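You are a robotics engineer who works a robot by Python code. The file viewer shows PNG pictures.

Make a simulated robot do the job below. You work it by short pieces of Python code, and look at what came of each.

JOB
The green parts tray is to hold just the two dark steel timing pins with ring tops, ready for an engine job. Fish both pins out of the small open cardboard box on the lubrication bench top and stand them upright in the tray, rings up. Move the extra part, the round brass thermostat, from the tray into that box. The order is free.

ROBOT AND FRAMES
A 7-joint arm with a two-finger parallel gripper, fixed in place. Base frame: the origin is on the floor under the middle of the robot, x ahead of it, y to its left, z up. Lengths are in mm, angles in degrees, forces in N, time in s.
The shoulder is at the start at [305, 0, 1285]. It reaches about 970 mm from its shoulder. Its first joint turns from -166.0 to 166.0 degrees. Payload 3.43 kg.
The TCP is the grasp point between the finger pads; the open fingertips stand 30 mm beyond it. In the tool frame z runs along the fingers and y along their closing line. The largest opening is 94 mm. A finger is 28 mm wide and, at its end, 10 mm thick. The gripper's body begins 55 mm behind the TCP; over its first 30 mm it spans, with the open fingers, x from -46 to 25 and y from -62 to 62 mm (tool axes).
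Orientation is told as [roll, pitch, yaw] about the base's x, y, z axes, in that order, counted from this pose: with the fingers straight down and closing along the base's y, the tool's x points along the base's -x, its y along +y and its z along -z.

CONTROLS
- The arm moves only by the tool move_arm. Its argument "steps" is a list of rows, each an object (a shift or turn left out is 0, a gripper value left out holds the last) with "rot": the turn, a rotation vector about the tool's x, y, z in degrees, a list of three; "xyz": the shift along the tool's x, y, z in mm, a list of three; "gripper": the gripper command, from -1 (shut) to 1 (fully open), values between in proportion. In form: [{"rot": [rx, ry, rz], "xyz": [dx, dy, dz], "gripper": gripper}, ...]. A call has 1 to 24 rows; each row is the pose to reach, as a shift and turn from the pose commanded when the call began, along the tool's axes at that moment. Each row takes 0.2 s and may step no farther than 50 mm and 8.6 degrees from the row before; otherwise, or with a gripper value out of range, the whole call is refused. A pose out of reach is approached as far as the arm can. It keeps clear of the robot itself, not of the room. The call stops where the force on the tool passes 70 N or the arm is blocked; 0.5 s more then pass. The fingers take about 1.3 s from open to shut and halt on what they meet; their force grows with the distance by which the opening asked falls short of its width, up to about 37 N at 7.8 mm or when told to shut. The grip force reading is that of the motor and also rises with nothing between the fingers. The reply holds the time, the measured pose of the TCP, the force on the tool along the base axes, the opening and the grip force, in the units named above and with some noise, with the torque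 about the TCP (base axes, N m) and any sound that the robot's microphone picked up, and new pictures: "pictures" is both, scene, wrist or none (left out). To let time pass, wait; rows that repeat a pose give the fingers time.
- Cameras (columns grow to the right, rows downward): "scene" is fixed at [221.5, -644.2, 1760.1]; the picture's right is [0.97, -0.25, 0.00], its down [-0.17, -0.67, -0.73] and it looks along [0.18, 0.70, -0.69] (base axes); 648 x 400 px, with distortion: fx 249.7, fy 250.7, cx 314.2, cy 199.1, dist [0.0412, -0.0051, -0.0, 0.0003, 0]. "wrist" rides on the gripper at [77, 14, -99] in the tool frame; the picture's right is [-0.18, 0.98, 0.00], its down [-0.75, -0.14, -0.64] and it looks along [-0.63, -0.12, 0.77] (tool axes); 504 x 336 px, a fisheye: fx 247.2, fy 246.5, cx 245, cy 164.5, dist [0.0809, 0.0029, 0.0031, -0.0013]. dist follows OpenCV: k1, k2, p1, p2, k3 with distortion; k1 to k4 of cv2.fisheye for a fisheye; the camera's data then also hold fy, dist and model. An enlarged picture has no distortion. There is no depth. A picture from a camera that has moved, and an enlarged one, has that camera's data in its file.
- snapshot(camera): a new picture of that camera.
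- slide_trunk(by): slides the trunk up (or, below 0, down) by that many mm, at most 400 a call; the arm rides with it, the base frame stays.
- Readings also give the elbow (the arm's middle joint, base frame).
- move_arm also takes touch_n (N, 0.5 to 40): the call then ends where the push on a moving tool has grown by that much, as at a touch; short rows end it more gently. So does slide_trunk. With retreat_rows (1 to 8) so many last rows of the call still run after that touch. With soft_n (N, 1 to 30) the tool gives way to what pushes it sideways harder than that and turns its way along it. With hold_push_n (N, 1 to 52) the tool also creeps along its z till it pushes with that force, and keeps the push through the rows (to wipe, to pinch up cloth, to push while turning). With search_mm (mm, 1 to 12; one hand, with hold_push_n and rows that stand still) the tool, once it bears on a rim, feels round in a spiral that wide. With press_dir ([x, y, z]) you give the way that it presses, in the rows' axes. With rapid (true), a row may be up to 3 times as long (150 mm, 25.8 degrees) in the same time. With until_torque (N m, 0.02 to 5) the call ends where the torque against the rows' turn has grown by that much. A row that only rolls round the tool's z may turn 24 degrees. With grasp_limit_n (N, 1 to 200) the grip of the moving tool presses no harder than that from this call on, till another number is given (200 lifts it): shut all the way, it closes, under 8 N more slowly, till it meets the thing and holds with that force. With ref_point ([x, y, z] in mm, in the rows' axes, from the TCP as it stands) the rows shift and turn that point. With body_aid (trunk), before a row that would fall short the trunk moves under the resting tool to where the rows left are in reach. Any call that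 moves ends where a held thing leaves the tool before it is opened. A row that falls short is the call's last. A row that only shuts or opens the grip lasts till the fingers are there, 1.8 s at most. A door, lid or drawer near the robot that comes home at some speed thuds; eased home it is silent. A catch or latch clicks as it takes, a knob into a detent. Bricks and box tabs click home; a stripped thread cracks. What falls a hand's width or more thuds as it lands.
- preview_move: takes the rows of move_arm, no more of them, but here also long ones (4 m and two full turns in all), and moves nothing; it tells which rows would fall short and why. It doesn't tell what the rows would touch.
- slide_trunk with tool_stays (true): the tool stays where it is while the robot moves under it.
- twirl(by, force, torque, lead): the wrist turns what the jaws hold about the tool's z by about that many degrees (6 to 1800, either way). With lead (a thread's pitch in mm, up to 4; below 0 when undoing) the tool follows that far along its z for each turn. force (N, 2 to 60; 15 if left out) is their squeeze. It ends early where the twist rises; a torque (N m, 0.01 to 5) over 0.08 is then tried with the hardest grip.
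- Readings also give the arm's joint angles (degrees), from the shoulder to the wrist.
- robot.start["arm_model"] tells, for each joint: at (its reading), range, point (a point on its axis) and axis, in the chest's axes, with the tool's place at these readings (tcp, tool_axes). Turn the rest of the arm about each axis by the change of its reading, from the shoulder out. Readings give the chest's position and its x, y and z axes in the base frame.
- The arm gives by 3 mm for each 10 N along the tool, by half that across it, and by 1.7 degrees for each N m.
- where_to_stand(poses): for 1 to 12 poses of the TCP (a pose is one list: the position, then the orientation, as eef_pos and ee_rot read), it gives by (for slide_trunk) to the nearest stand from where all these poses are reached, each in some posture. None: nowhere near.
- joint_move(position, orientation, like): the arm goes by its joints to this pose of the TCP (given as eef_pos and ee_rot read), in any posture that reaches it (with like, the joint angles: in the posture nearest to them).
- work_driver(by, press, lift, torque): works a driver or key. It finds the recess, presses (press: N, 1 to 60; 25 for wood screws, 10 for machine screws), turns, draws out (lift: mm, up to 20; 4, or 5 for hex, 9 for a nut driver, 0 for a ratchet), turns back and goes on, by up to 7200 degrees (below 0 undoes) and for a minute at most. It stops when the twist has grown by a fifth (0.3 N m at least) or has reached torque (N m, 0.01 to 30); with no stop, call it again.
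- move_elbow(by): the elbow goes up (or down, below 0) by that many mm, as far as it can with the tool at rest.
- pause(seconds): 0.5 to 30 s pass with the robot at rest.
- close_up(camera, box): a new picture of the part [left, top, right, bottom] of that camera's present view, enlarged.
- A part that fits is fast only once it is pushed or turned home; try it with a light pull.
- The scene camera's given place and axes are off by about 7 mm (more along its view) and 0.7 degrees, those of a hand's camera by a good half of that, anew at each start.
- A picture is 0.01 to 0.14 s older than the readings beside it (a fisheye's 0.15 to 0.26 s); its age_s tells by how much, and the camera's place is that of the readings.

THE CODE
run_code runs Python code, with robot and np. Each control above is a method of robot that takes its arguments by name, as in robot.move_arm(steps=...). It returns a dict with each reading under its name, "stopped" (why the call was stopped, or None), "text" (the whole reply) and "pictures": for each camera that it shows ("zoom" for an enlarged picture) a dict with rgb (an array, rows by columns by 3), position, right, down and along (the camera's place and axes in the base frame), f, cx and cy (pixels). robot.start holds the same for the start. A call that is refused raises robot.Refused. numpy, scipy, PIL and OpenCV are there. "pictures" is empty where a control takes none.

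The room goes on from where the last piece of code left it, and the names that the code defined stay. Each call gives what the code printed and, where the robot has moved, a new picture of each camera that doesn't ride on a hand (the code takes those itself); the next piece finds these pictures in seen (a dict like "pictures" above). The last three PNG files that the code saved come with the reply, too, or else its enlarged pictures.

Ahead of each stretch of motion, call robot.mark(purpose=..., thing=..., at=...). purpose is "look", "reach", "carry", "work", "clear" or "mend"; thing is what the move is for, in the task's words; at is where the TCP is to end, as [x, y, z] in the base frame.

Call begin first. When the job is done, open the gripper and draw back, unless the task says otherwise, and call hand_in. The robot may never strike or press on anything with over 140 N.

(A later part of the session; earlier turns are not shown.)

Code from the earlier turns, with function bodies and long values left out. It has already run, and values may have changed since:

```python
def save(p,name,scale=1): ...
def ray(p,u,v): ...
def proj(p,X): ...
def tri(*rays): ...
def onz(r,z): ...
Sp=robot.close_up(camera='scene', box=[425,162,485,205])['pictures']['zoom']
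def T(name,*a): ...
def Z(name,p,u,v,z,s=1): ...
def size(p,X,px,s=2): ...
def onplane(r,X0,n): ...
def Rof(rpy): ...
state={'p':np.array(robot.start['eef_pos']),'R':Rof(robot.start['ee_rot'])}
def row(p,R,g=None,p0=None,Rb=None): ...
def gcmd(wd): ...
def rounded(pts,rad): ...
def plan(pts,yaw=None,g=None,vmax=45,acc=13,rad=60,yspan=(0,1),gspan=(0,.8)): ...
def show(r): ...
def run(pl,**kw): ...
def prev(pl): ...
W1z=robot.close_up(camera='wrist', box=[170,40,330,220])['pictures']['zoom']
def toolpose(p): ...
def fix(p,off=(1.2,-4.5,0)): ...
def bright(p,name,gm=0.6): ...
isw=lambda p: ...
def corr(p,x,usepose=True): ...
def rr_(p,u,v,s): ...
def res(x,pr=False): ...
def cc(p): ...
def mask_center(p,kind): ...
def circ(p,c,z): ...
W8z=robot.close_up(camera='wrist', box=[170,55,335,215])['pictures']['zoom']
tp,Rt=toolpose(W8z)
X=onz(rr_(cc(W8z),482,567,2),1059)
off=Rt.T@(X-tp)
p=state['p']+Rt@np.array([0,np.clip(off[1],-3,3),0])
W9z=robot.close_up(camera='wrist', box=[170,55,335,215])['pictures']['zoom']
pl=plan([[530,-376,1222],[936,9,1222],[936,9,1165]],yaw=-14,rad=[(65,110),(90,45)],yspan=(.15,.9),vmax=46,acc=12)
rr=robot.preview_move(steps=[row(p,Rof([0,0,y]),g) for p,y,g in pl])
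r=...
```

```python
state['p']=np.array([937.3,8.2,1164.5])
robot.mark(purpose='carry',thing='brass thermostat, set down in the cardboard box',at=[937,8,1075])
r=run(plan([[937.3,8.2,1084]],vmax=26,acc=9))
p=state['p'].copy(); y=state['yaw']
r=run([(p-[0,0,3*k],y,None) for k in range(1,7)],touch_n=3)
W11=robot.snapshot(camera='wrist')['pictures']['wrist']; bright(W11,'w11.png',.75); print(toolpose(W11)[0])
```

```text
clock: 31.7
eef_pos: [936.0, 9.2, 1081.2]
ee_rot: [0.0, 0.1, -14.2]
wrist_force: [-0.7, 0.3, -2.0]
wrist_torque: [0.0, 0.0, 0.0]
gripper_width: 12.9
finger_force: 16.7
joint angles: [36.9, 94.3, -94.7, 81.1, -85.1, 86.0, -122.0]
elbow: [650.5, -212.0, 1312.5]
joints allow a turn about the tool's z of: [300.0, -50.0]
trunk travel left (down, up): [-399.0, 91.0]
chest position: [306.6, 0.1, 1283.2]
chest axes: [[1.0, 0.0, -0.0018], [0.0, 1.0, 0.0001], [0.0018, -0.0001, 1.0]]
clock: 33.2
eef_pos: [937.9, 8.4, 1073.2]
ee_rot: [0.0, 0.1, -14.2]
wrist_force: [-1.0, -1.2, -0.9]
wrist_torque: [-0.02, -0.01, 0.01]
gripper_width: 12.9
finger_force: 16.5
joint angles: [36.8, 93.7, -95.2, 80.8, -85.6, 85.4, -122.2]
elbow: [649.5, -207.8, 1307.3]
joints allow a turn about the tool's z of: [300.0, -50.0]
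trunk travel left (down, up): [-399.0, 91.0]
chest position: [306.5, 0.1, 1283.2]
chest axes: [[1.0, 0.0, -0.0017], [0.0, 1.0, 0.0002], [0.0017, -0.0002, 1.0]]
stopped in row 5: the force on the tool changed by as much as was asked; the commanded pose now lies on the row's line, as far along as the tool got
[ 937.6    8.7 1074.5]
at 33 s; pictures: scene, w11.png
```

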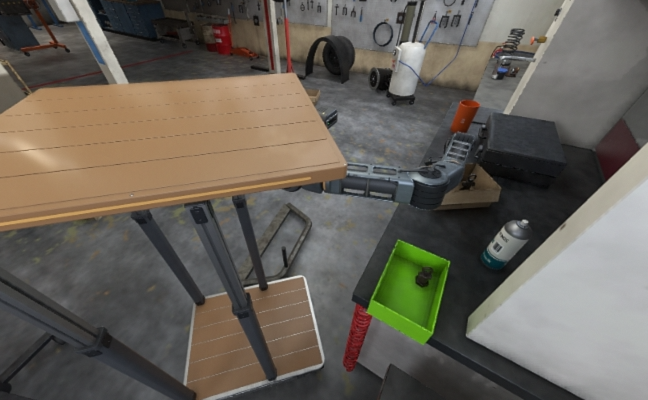

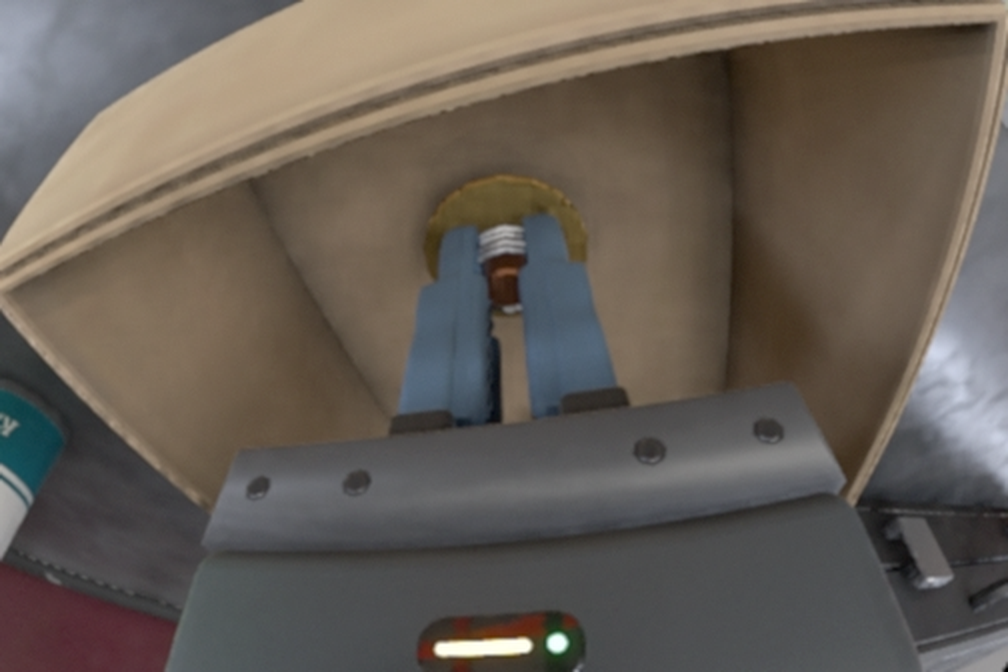

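```python
state['p']=np.array([937.5,8.5,1074.0]); state['yaw']=-14; state['R']=Rof([0,0,-14])
robot.mark(purpose='clear',thing='brass thermostat, left in the cardboard box',at=[1015,-2,1160])
p=state['p']-[0,0,1.0]
pl=[(p,-14,gcmd(54))]
sv=state['p'].copy(); state['p']=p
pl+=plan([[937.5,8.5,1160],[1015,-2,1160]],rad=[(60,55)],vmax=30,acc=10)
state['p']=sv
for x in pl: print(x)
r=run(pl,grasp_limit_n=200)
W12=robot.snapshot(camera='wrist')['pictures']['wrist']; bright(W12,'w12.png',.75); print(toolpose(W12)[0])
W12z=robot.close_up(camera='wrist', box=[180,70,330,220])['pictures']['zoom']; bright(W12z,'w12z.png',.6)
```

```text
(array([ 937.5,    8.5, 1073. ]), -14, 0.14893617021276606)
(array([ 937.5,    8.5, 1082.6]), np.float64(-14.0), None)
(array([ 937.5,    8.5, 1101.7]), np.float64(-14.0), None)
(array([ 942.2,    7.9, 1129.9]), np.float64(-14.0), None)
(array([ 959.5,    5.5, 1152. ]), np.float64(-14.0), None)
(array([ 986.6,    1.9, 1159.8]), np.float64(-14.0), None)
(array([1005.5,   -0.7, 1160. ]), np.float64(-14.0), None)
(array([1015.,   -2., 1160.]), np.float64(-14.0), None)
clock: 35.3
eef_pos: [1014.3, -2.4, 1159.4]
ee_rot: [-0.1, 0.1, -14.1]
wrist_force: [0.0, 1.2, -0.2]
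wrist_torque: [0.05, 0.0, -0.01]
gripper_width: 53.9
finger_force: 0.1
joint angles: [25.9, 98.6, -92.3, 54.4, -81.6, 93.2, -137.3]
elbow: [678.8, -138.9, 1344.0]
joints allow a turn about the tool's z of: [310.0, -30.0]
trunk travel left (down, up): [-399.0, 91.0]
chest position: [306.6, 0.2, 1283.2]
chest axes: [[1.0, 0.0, -0.0018], [0.0, 1.0, 0.0001], [0.0018, -0.0001, 1.0]]
[1014.9   -1.8 1162.2]
at 35 s; pictures: scene, w12.png, w12z.png
```

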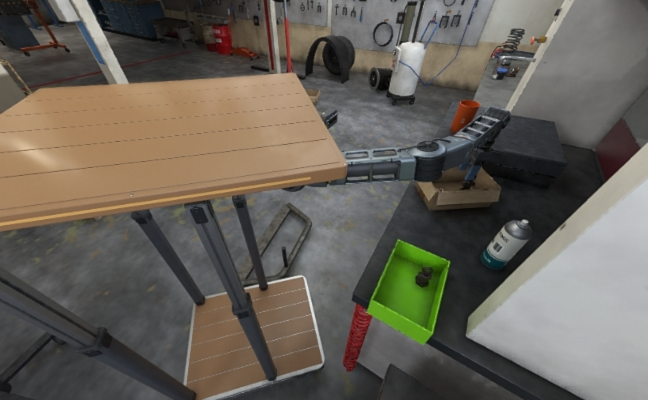

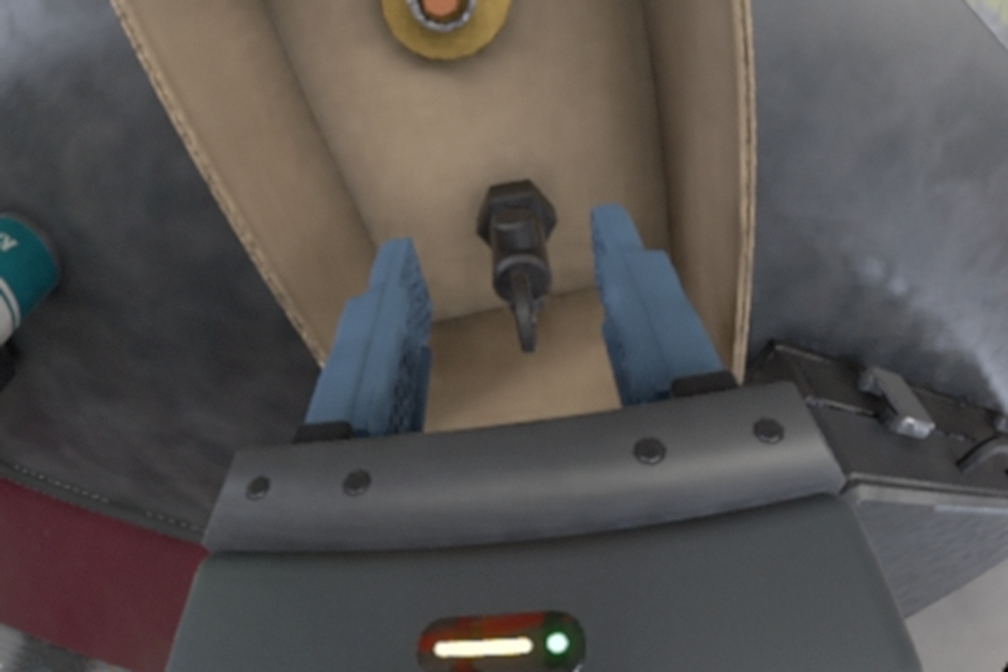

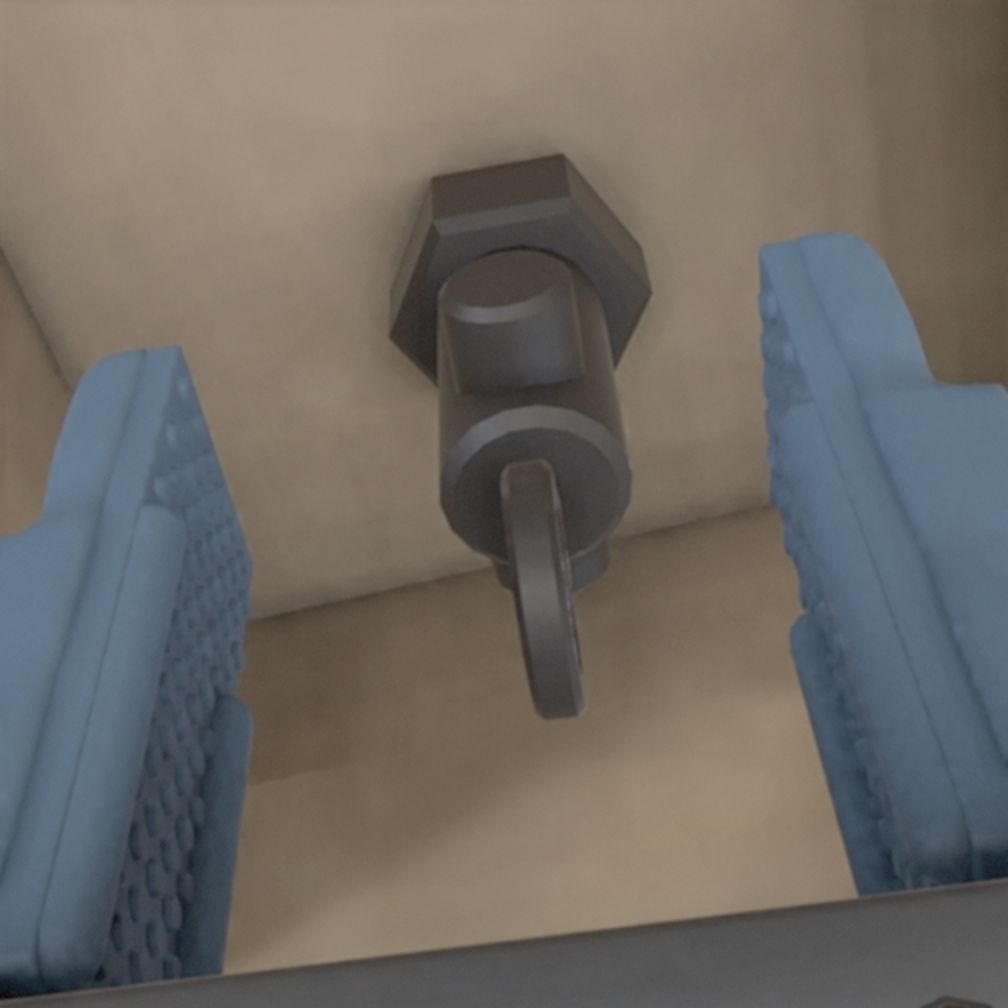

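```python
X=T('shaft2',(cc(Sp),920,358,2),(cc(W12z),536,492,2),(cc(W1z),622,862,2))
print(onz(rr_(cc(W12z),536,492,2),1091), onz(rr_(cc(W12z),432,177,2),1024), onz(rr_(cc(W12z),564,154,2),1024))
state['p']=np.array([1014.7,-2.1,1160.5])
tgt=np.array([X[0],X[1],1089.])
assert np.linalg.norm(tgt[:2]-[1050,-9.4])<5
pl=plan([[tgt[0],tgt[1],1150],tgt],rad=[(35,35)],vmax=24,acc=8)
for x in pl: print(x)
prev(pl)
robot.mark(purpose='reach',thing='second timing pin in the cardboard box',at=[float(v) for v in tgt])
r=run(pl)
W13z=robot.close_up(camera='wrist', box=[170,55,335,215])['pictures']['zoom']; bright(W13z,'w13z.png',.6); print(toolpose(W13z)[0])
```

```text
shaft2 [1050.8   -9.1 1091.1] [0.9 0.8 0.1]
[1051.8   -9.6 1091. ] [1032.4  -16.1 1024. ] [1037.7    4.6 1024. ]
(array([1021.7,   -3.5, 1158.3]), np.float64(-14.0), None)
(array([1034.8,   -6. , 1151.4]), np.float64(-14.0), None)
(array([1047.8,   -8.6, 1133.7]), np.float64(-14.0), None)
(array([1050.8,   -9.1, 1111.5]), np.float64(-14.0), None)
(array([1050.8,   -9.1, 1096.5]), np.float64(-14.0), None)
(array([1050.8,   -9.1, 1089. ]), np.float64(-14.0), None)
6 every row is in reach
clock: 37.1
eef_pos: [1050.5, -9.3, 1088.2]
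ee_rot: [-0.2, 0.0, -14.1]
wrist_force: [-0.8, 0.3, 0.3]
wrist_torque: [0.01, 0.03, 0.0]
gripper_width: 53.9
finger_force: 0.0
joint angles: [18.5, 92.6, -95.0, 38.0, -84.4, 89.1, -146.5]
elbow: [699.0, -93.5, 1296.7]
joints allow a turn about the tool's z of: [320.0, -20.0]
trunk travel left (down, up): [-399.0, 91.0]
chest position: [306.7, 0.3, 1283.2]
chest axes: [[1.0, 0.0, -0.0018], [0.0, 1.0, 0.0], [0.0018, 0.0, 1.0]]
[1051.5   -9.2 1090. ]
at 37 s; pictures: scene, w13z.png
```

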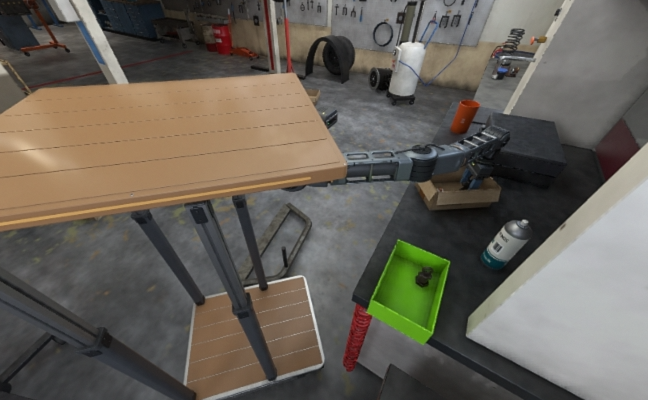

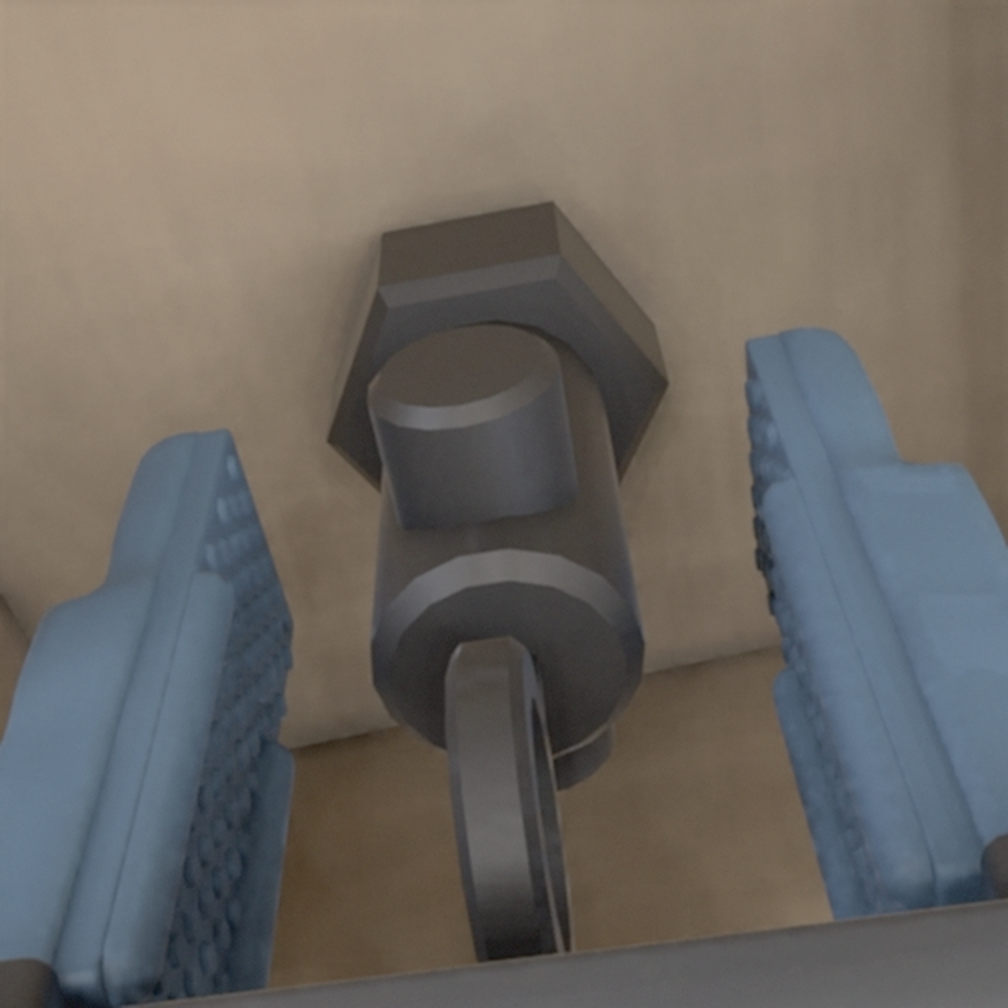

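```python
r=run([(state['p'].copy(),state['yaw'],-1)])
if r['finger_force']<25:
    r=robot.pause(seconds=0.5); show(r)
if 22<r['gripper_width']<28 and r['finger_force']>25:
    pl=plan([[state['p'][0],state['p'][1],1236],[569,-372,1236],[569,-372,1175]],yaw=-30,rad=[(55,100),(90,48)],yspan=(.15,.9),vmax=46,acc=12)
    rr=robot.preview_move(steps=[row(p,Rof([0,0,y]),g) for p,y,g in pl]); print(len(pl),rr['text'])
    if 'every row' in rr['text']:
        robot.mark(purpose='carry',thing='second timing pin to the green parts tray',at=[569,-372,1087])
        r=run(pl)
W14=robot.snapshot(camera='wrist')['pictures']['wrist']; bright(W14,'w14.png',.8); print(toolpose(W14)[0])
S14=robot.close_up(camera='scene', box=[355,160,520,345])['pictures']['zoom']; save(S14,'s14.png',2)
```

```text
clock: 38.6
eef_pos: [1049.9, -8.3, 1088.8]
ee_rot: [-0.2, 0.1, -14.1]
wrist_force: [0.6, -0.5, -0.1]
mean force: [-0.41, -0.69, 0.12]
wrist_torque: [-0.04, -0.03, 0.01]
gripper_width: 25.0
finger_force: 37.1
joint angles: [18.4, 92.7, -95.0, 38.0, -84.4, 89.2, -146.5]
elbow: [698.3, -85.5, 1299.7]
joints allow a turn about the tool's z of: [320.0, -20.0]
trunk travel left (down, up): [-399.0, 91.0]
chest position: [306.7, 0.2, 1283.2]
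chest axes: [[1.0, 0.0, -0.0018], [0.0, 1.0, 0.0001], [0.0018, -0.0001, 1.0]]
20 every row is in reach
clock: 43.1
eef_pos: [565.8, -372.3, 1174.0]
ee_rot: [0.0, 0.0, -30.0]
wrist_force: [-0.8, 0.3, -4.3]
wrist_torque: [0.01, 0.0, 0.0]
gripper_width: 25.0
finger_force: 37.4
joint angles: [109.3, 96.1, -79.6, 117.3, -79.8, 96.3, -141.0]
elbow: [209.9, -388.1, 1336.4]
joints allow a turn about the tool's z of: [140.0, -30.0]
trunk travel left (down, up): [-399.0, 91.0]
chest position: [306.1, -1.2, 1283.8]
chest axes: [[1.0, -0.0001, -0.0012], [0.0001, 1.0, 0.0009], [0.0012, -0.0009, 1.0]]
[ 566.7 -373.5 1175.8]
at 43 s; pictures: scene, w14.png, s14.png
```

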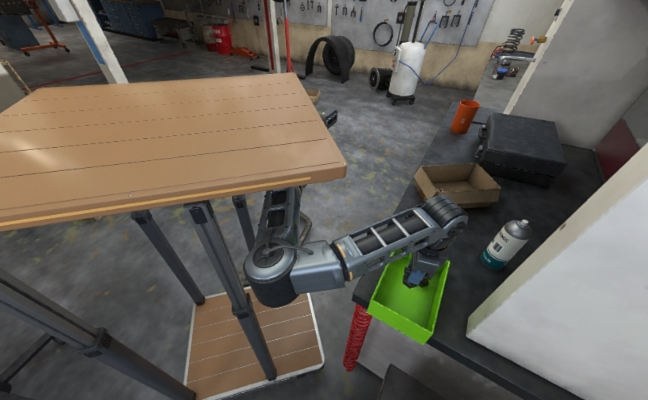

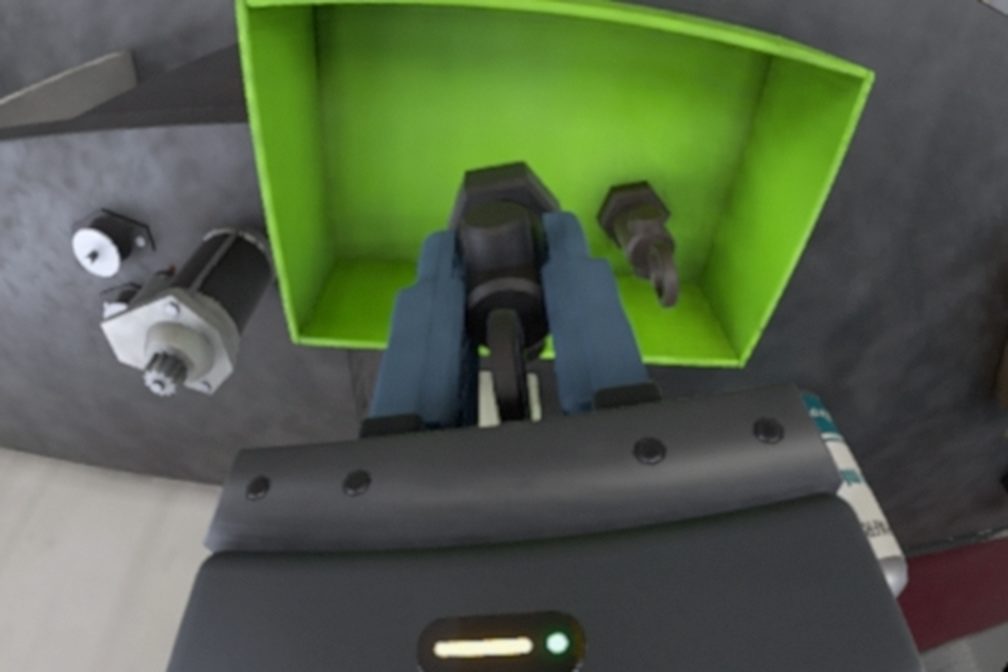

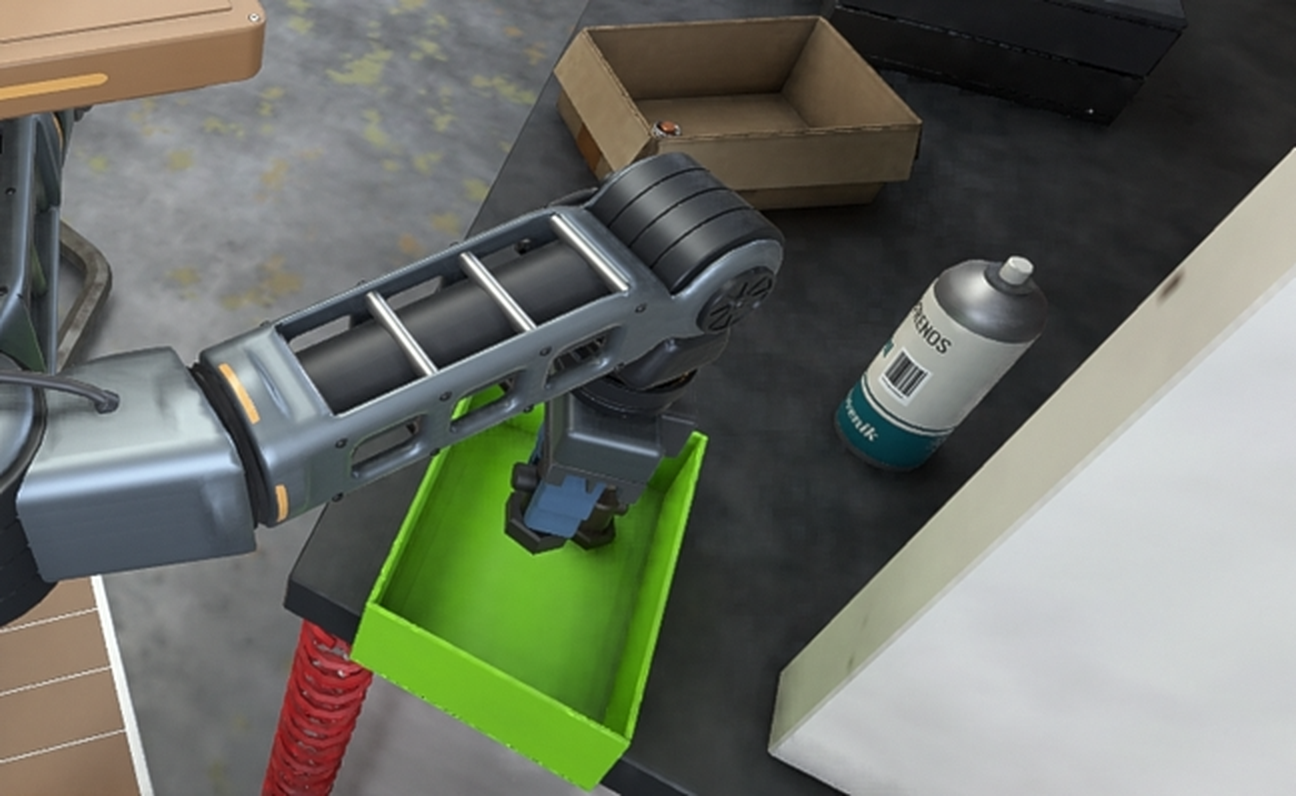

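```python
state['p']=np.array([566.5,-373,1175.0])
robot.mark(purpose='carry',thing='second timing pin, set upright in the green tray',at=[568,-371,1087])
r=run(plan([[568,-371,1097]],vmax=26,acc=9))
p=state['p'].copy(); y=state['yaw']
r=run([(p-[0,0,3*k],y,None) for k in range(1,7)],touch_n=4)
W15=robot.snapshot(camera='wrist')['pictures']['wrist']; bright(W15,'w15.png',.8); print(toolpose(W15)[0])
```

```text
clock: 44.7
eef_pos: [571.1, -370.6, 1097.3]
ee_rot: [0.0, 0.0, -30.0]
wrist_force: [-1.0, 0.7, -4.3]
wrist_torque: [0.02, 0.0, 0.0]
gripper_width: 25.0
finger_force: 37.8
joint angles: [109.2, 90.5, -87.5, 119.2, -88.4, 91.8, -140.0]
elbow: [212.1, -393.7, 1291.6]
joints allow a turn about the tool's z of: [310.0, -30.0]
trunk travel left (down, up): [-399.0, 91.0]
chest position: [306.1, -1.1, 1283.8]
chest axes: [[1.0, 0.0, -0.0012], [0.0, 1.0, 0.0009], [0.0012, -0.0009, 1.0]]
clock: 46.1
eef_pos: [569.2, -370.9, 1087.4]
ee_rot: [0.0, 0.0, -30.0]
wrist_force: [0.9, 0.0, -4.1]
wrist_torque: [0.05, 0.01, 0.03]
gripper_width: 25.0
finger_force: 36.7
joint angles: [109.3, 89.8, -88.5, 119.3, -89.4, 91.3, -140.0]
elbow: [208.4, -394.9, 1286.4]
joints allow a turn about the tool's z of: [310.0, -30.0]
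trunk travel left (down, up): [-401.0, 89.0]
chest position: [306.1, -1.1, 1283.7]
chest axes: [[1.0, 0.0, -0.0012], [0.0, 1.0, 0.0009], [0.0012, -0.0009, 1.0]]
stopped in row 5: the force on the tool changed by as much as was asked; the commanded pose now lies on the row's line, as far along as the tool got
[ 569.4 -371.5 1088.2]
at 46 s; pictures: scene, w15.png
```

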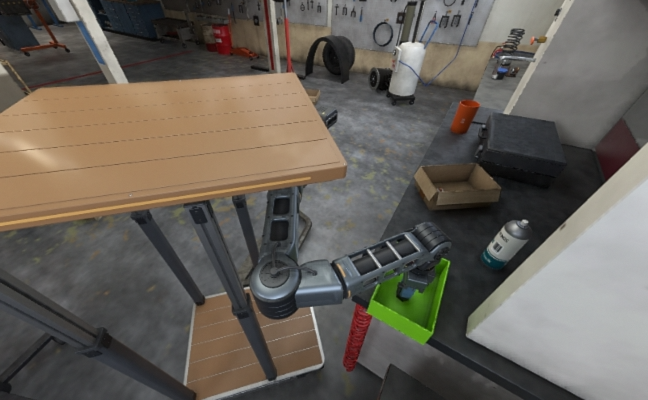

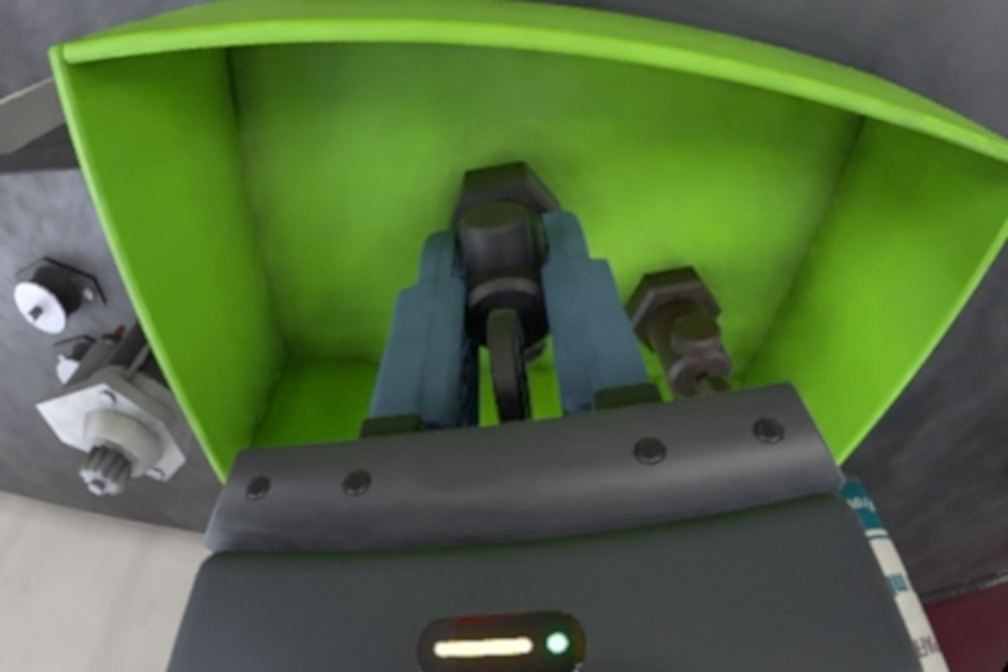

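```python
state['p']=np.array([569.5,-371,1087.7]); state['yaw']=-30; state['R']=Rof([0,0,-30])
robot.mark(purpose='clear',thing='second timing pin, standing in the green tray',at=[595,-270,1290])
p=state['p']-[0,0,1.5]
pl=[(p,-30,-1),(p,-30,gcmd(50))]
sv=state['p'].copy(); state['p']=p; state['g']=gcmd(50)
pl+=plan([[569.5,-371,1245],[595,-270,1290]],g=1.0,gspan=(.35,.95),rad=[(70,70)],vmax=40,acc=11)
state['p']=sv
prev(pl)
r=run(pl)
W16=robot.snapshot(camera='wrist')['pictures']['wrist']; bright(W16,'w16.png',.8)
S16=robot.close_up(camera='scene', box=[355,235,465,350])['pictures']['zoom']; save(S16,'s16.png',2)
S17=robot.close_up(camera='scene', box=[400,140,520,220])['pictures']['zoom']; save(S17,'s17.png',2)
```

```text
12 every row is in reach
clock: 49.4
eef_pos: [594.4, -268.3, 1289.8]
ee_rot: [-0.1, 0.0, -30.0]
wrist_force: [-1.7, -0.3, -0.2]
wrist_torque: [-0.03, 0.01, 0.02]
gripper_width: 92.7
finger_force: 0.1
joint angles: [101.7, 106.5, -66.6, 120.6, -63.6, 100.5, -125.2]
elbow: [262.7, -382.4, 1414.9]
joints allow a turn about the tool's z of: [0.0, -50.0]
trunk travel left (down, up): [-401.0, 89.0]
chest position: [306.5, -0.8, 1284.6]
chest axes: [[1.0, 0.0, -0.0012], [0.0, 1.0, 0.0007], [0.0012, -0.0007, 1.0]]
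at 49 s; pictures: scene, w16.png, s16.png, s17.png
```

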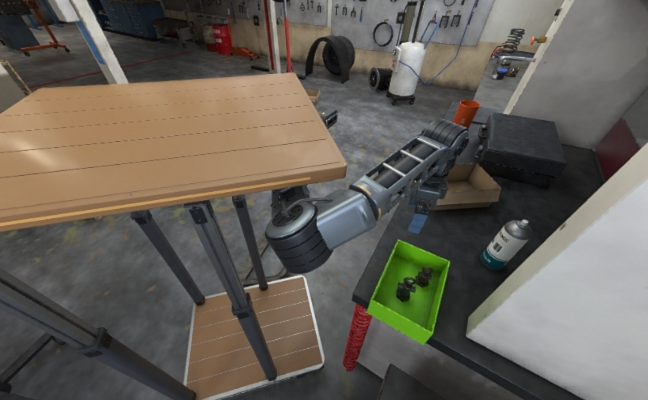

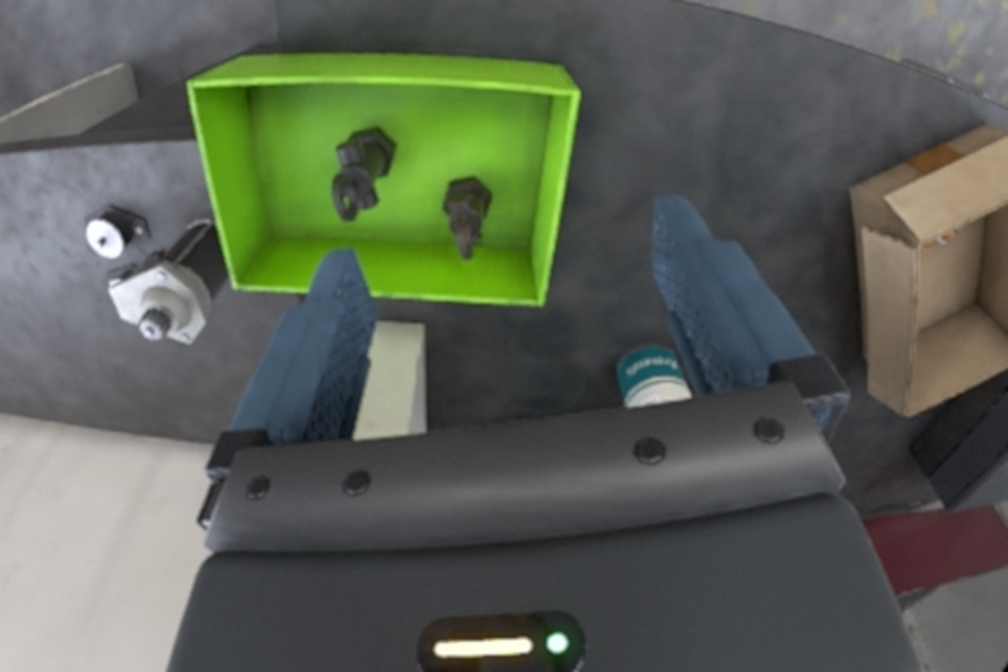

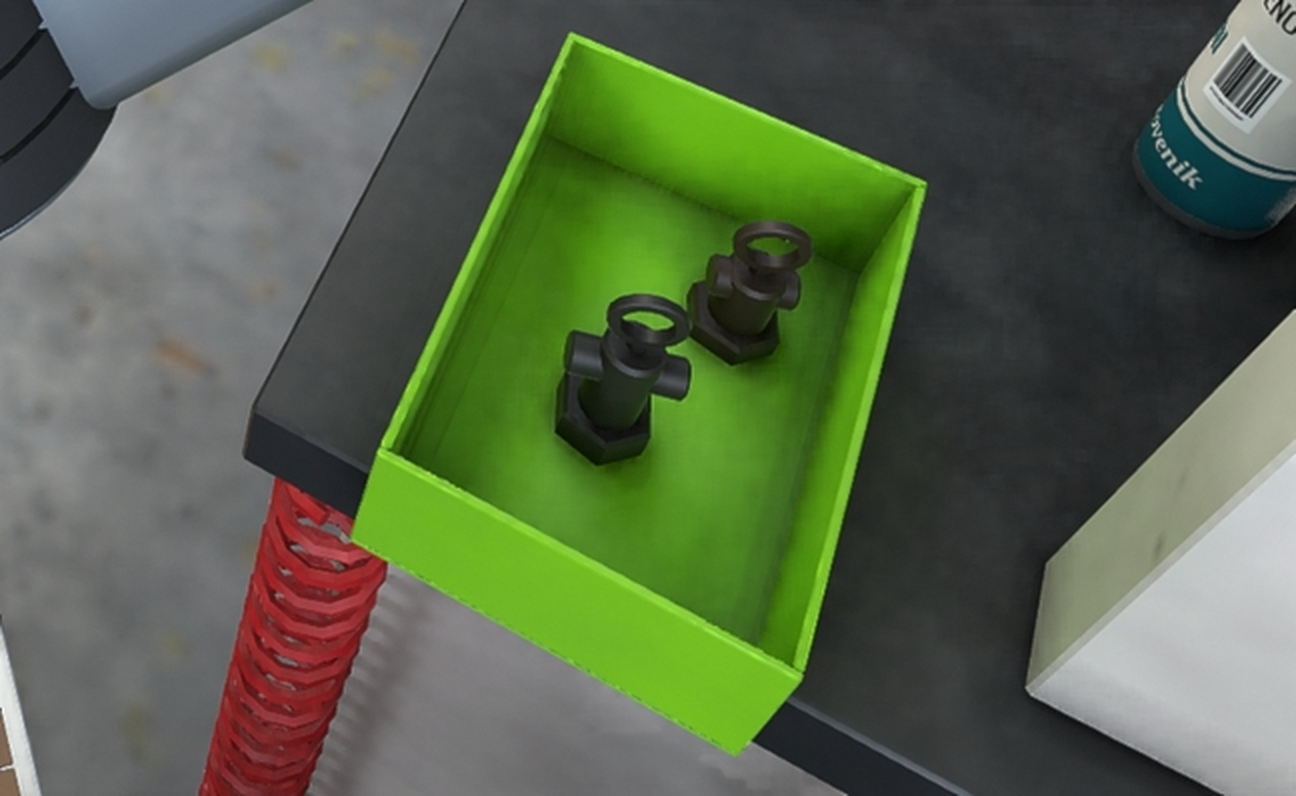

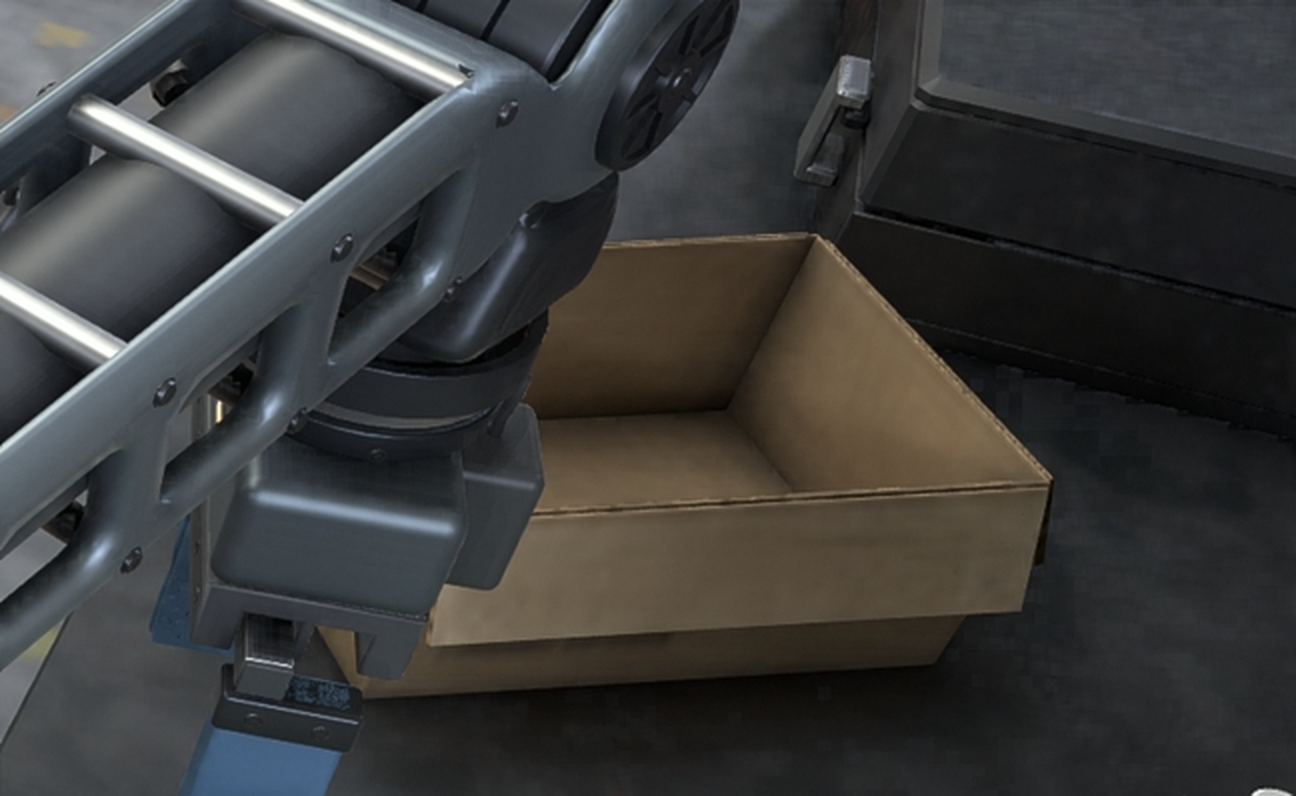

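Request:
hand_in()

```text
Handed in.
```

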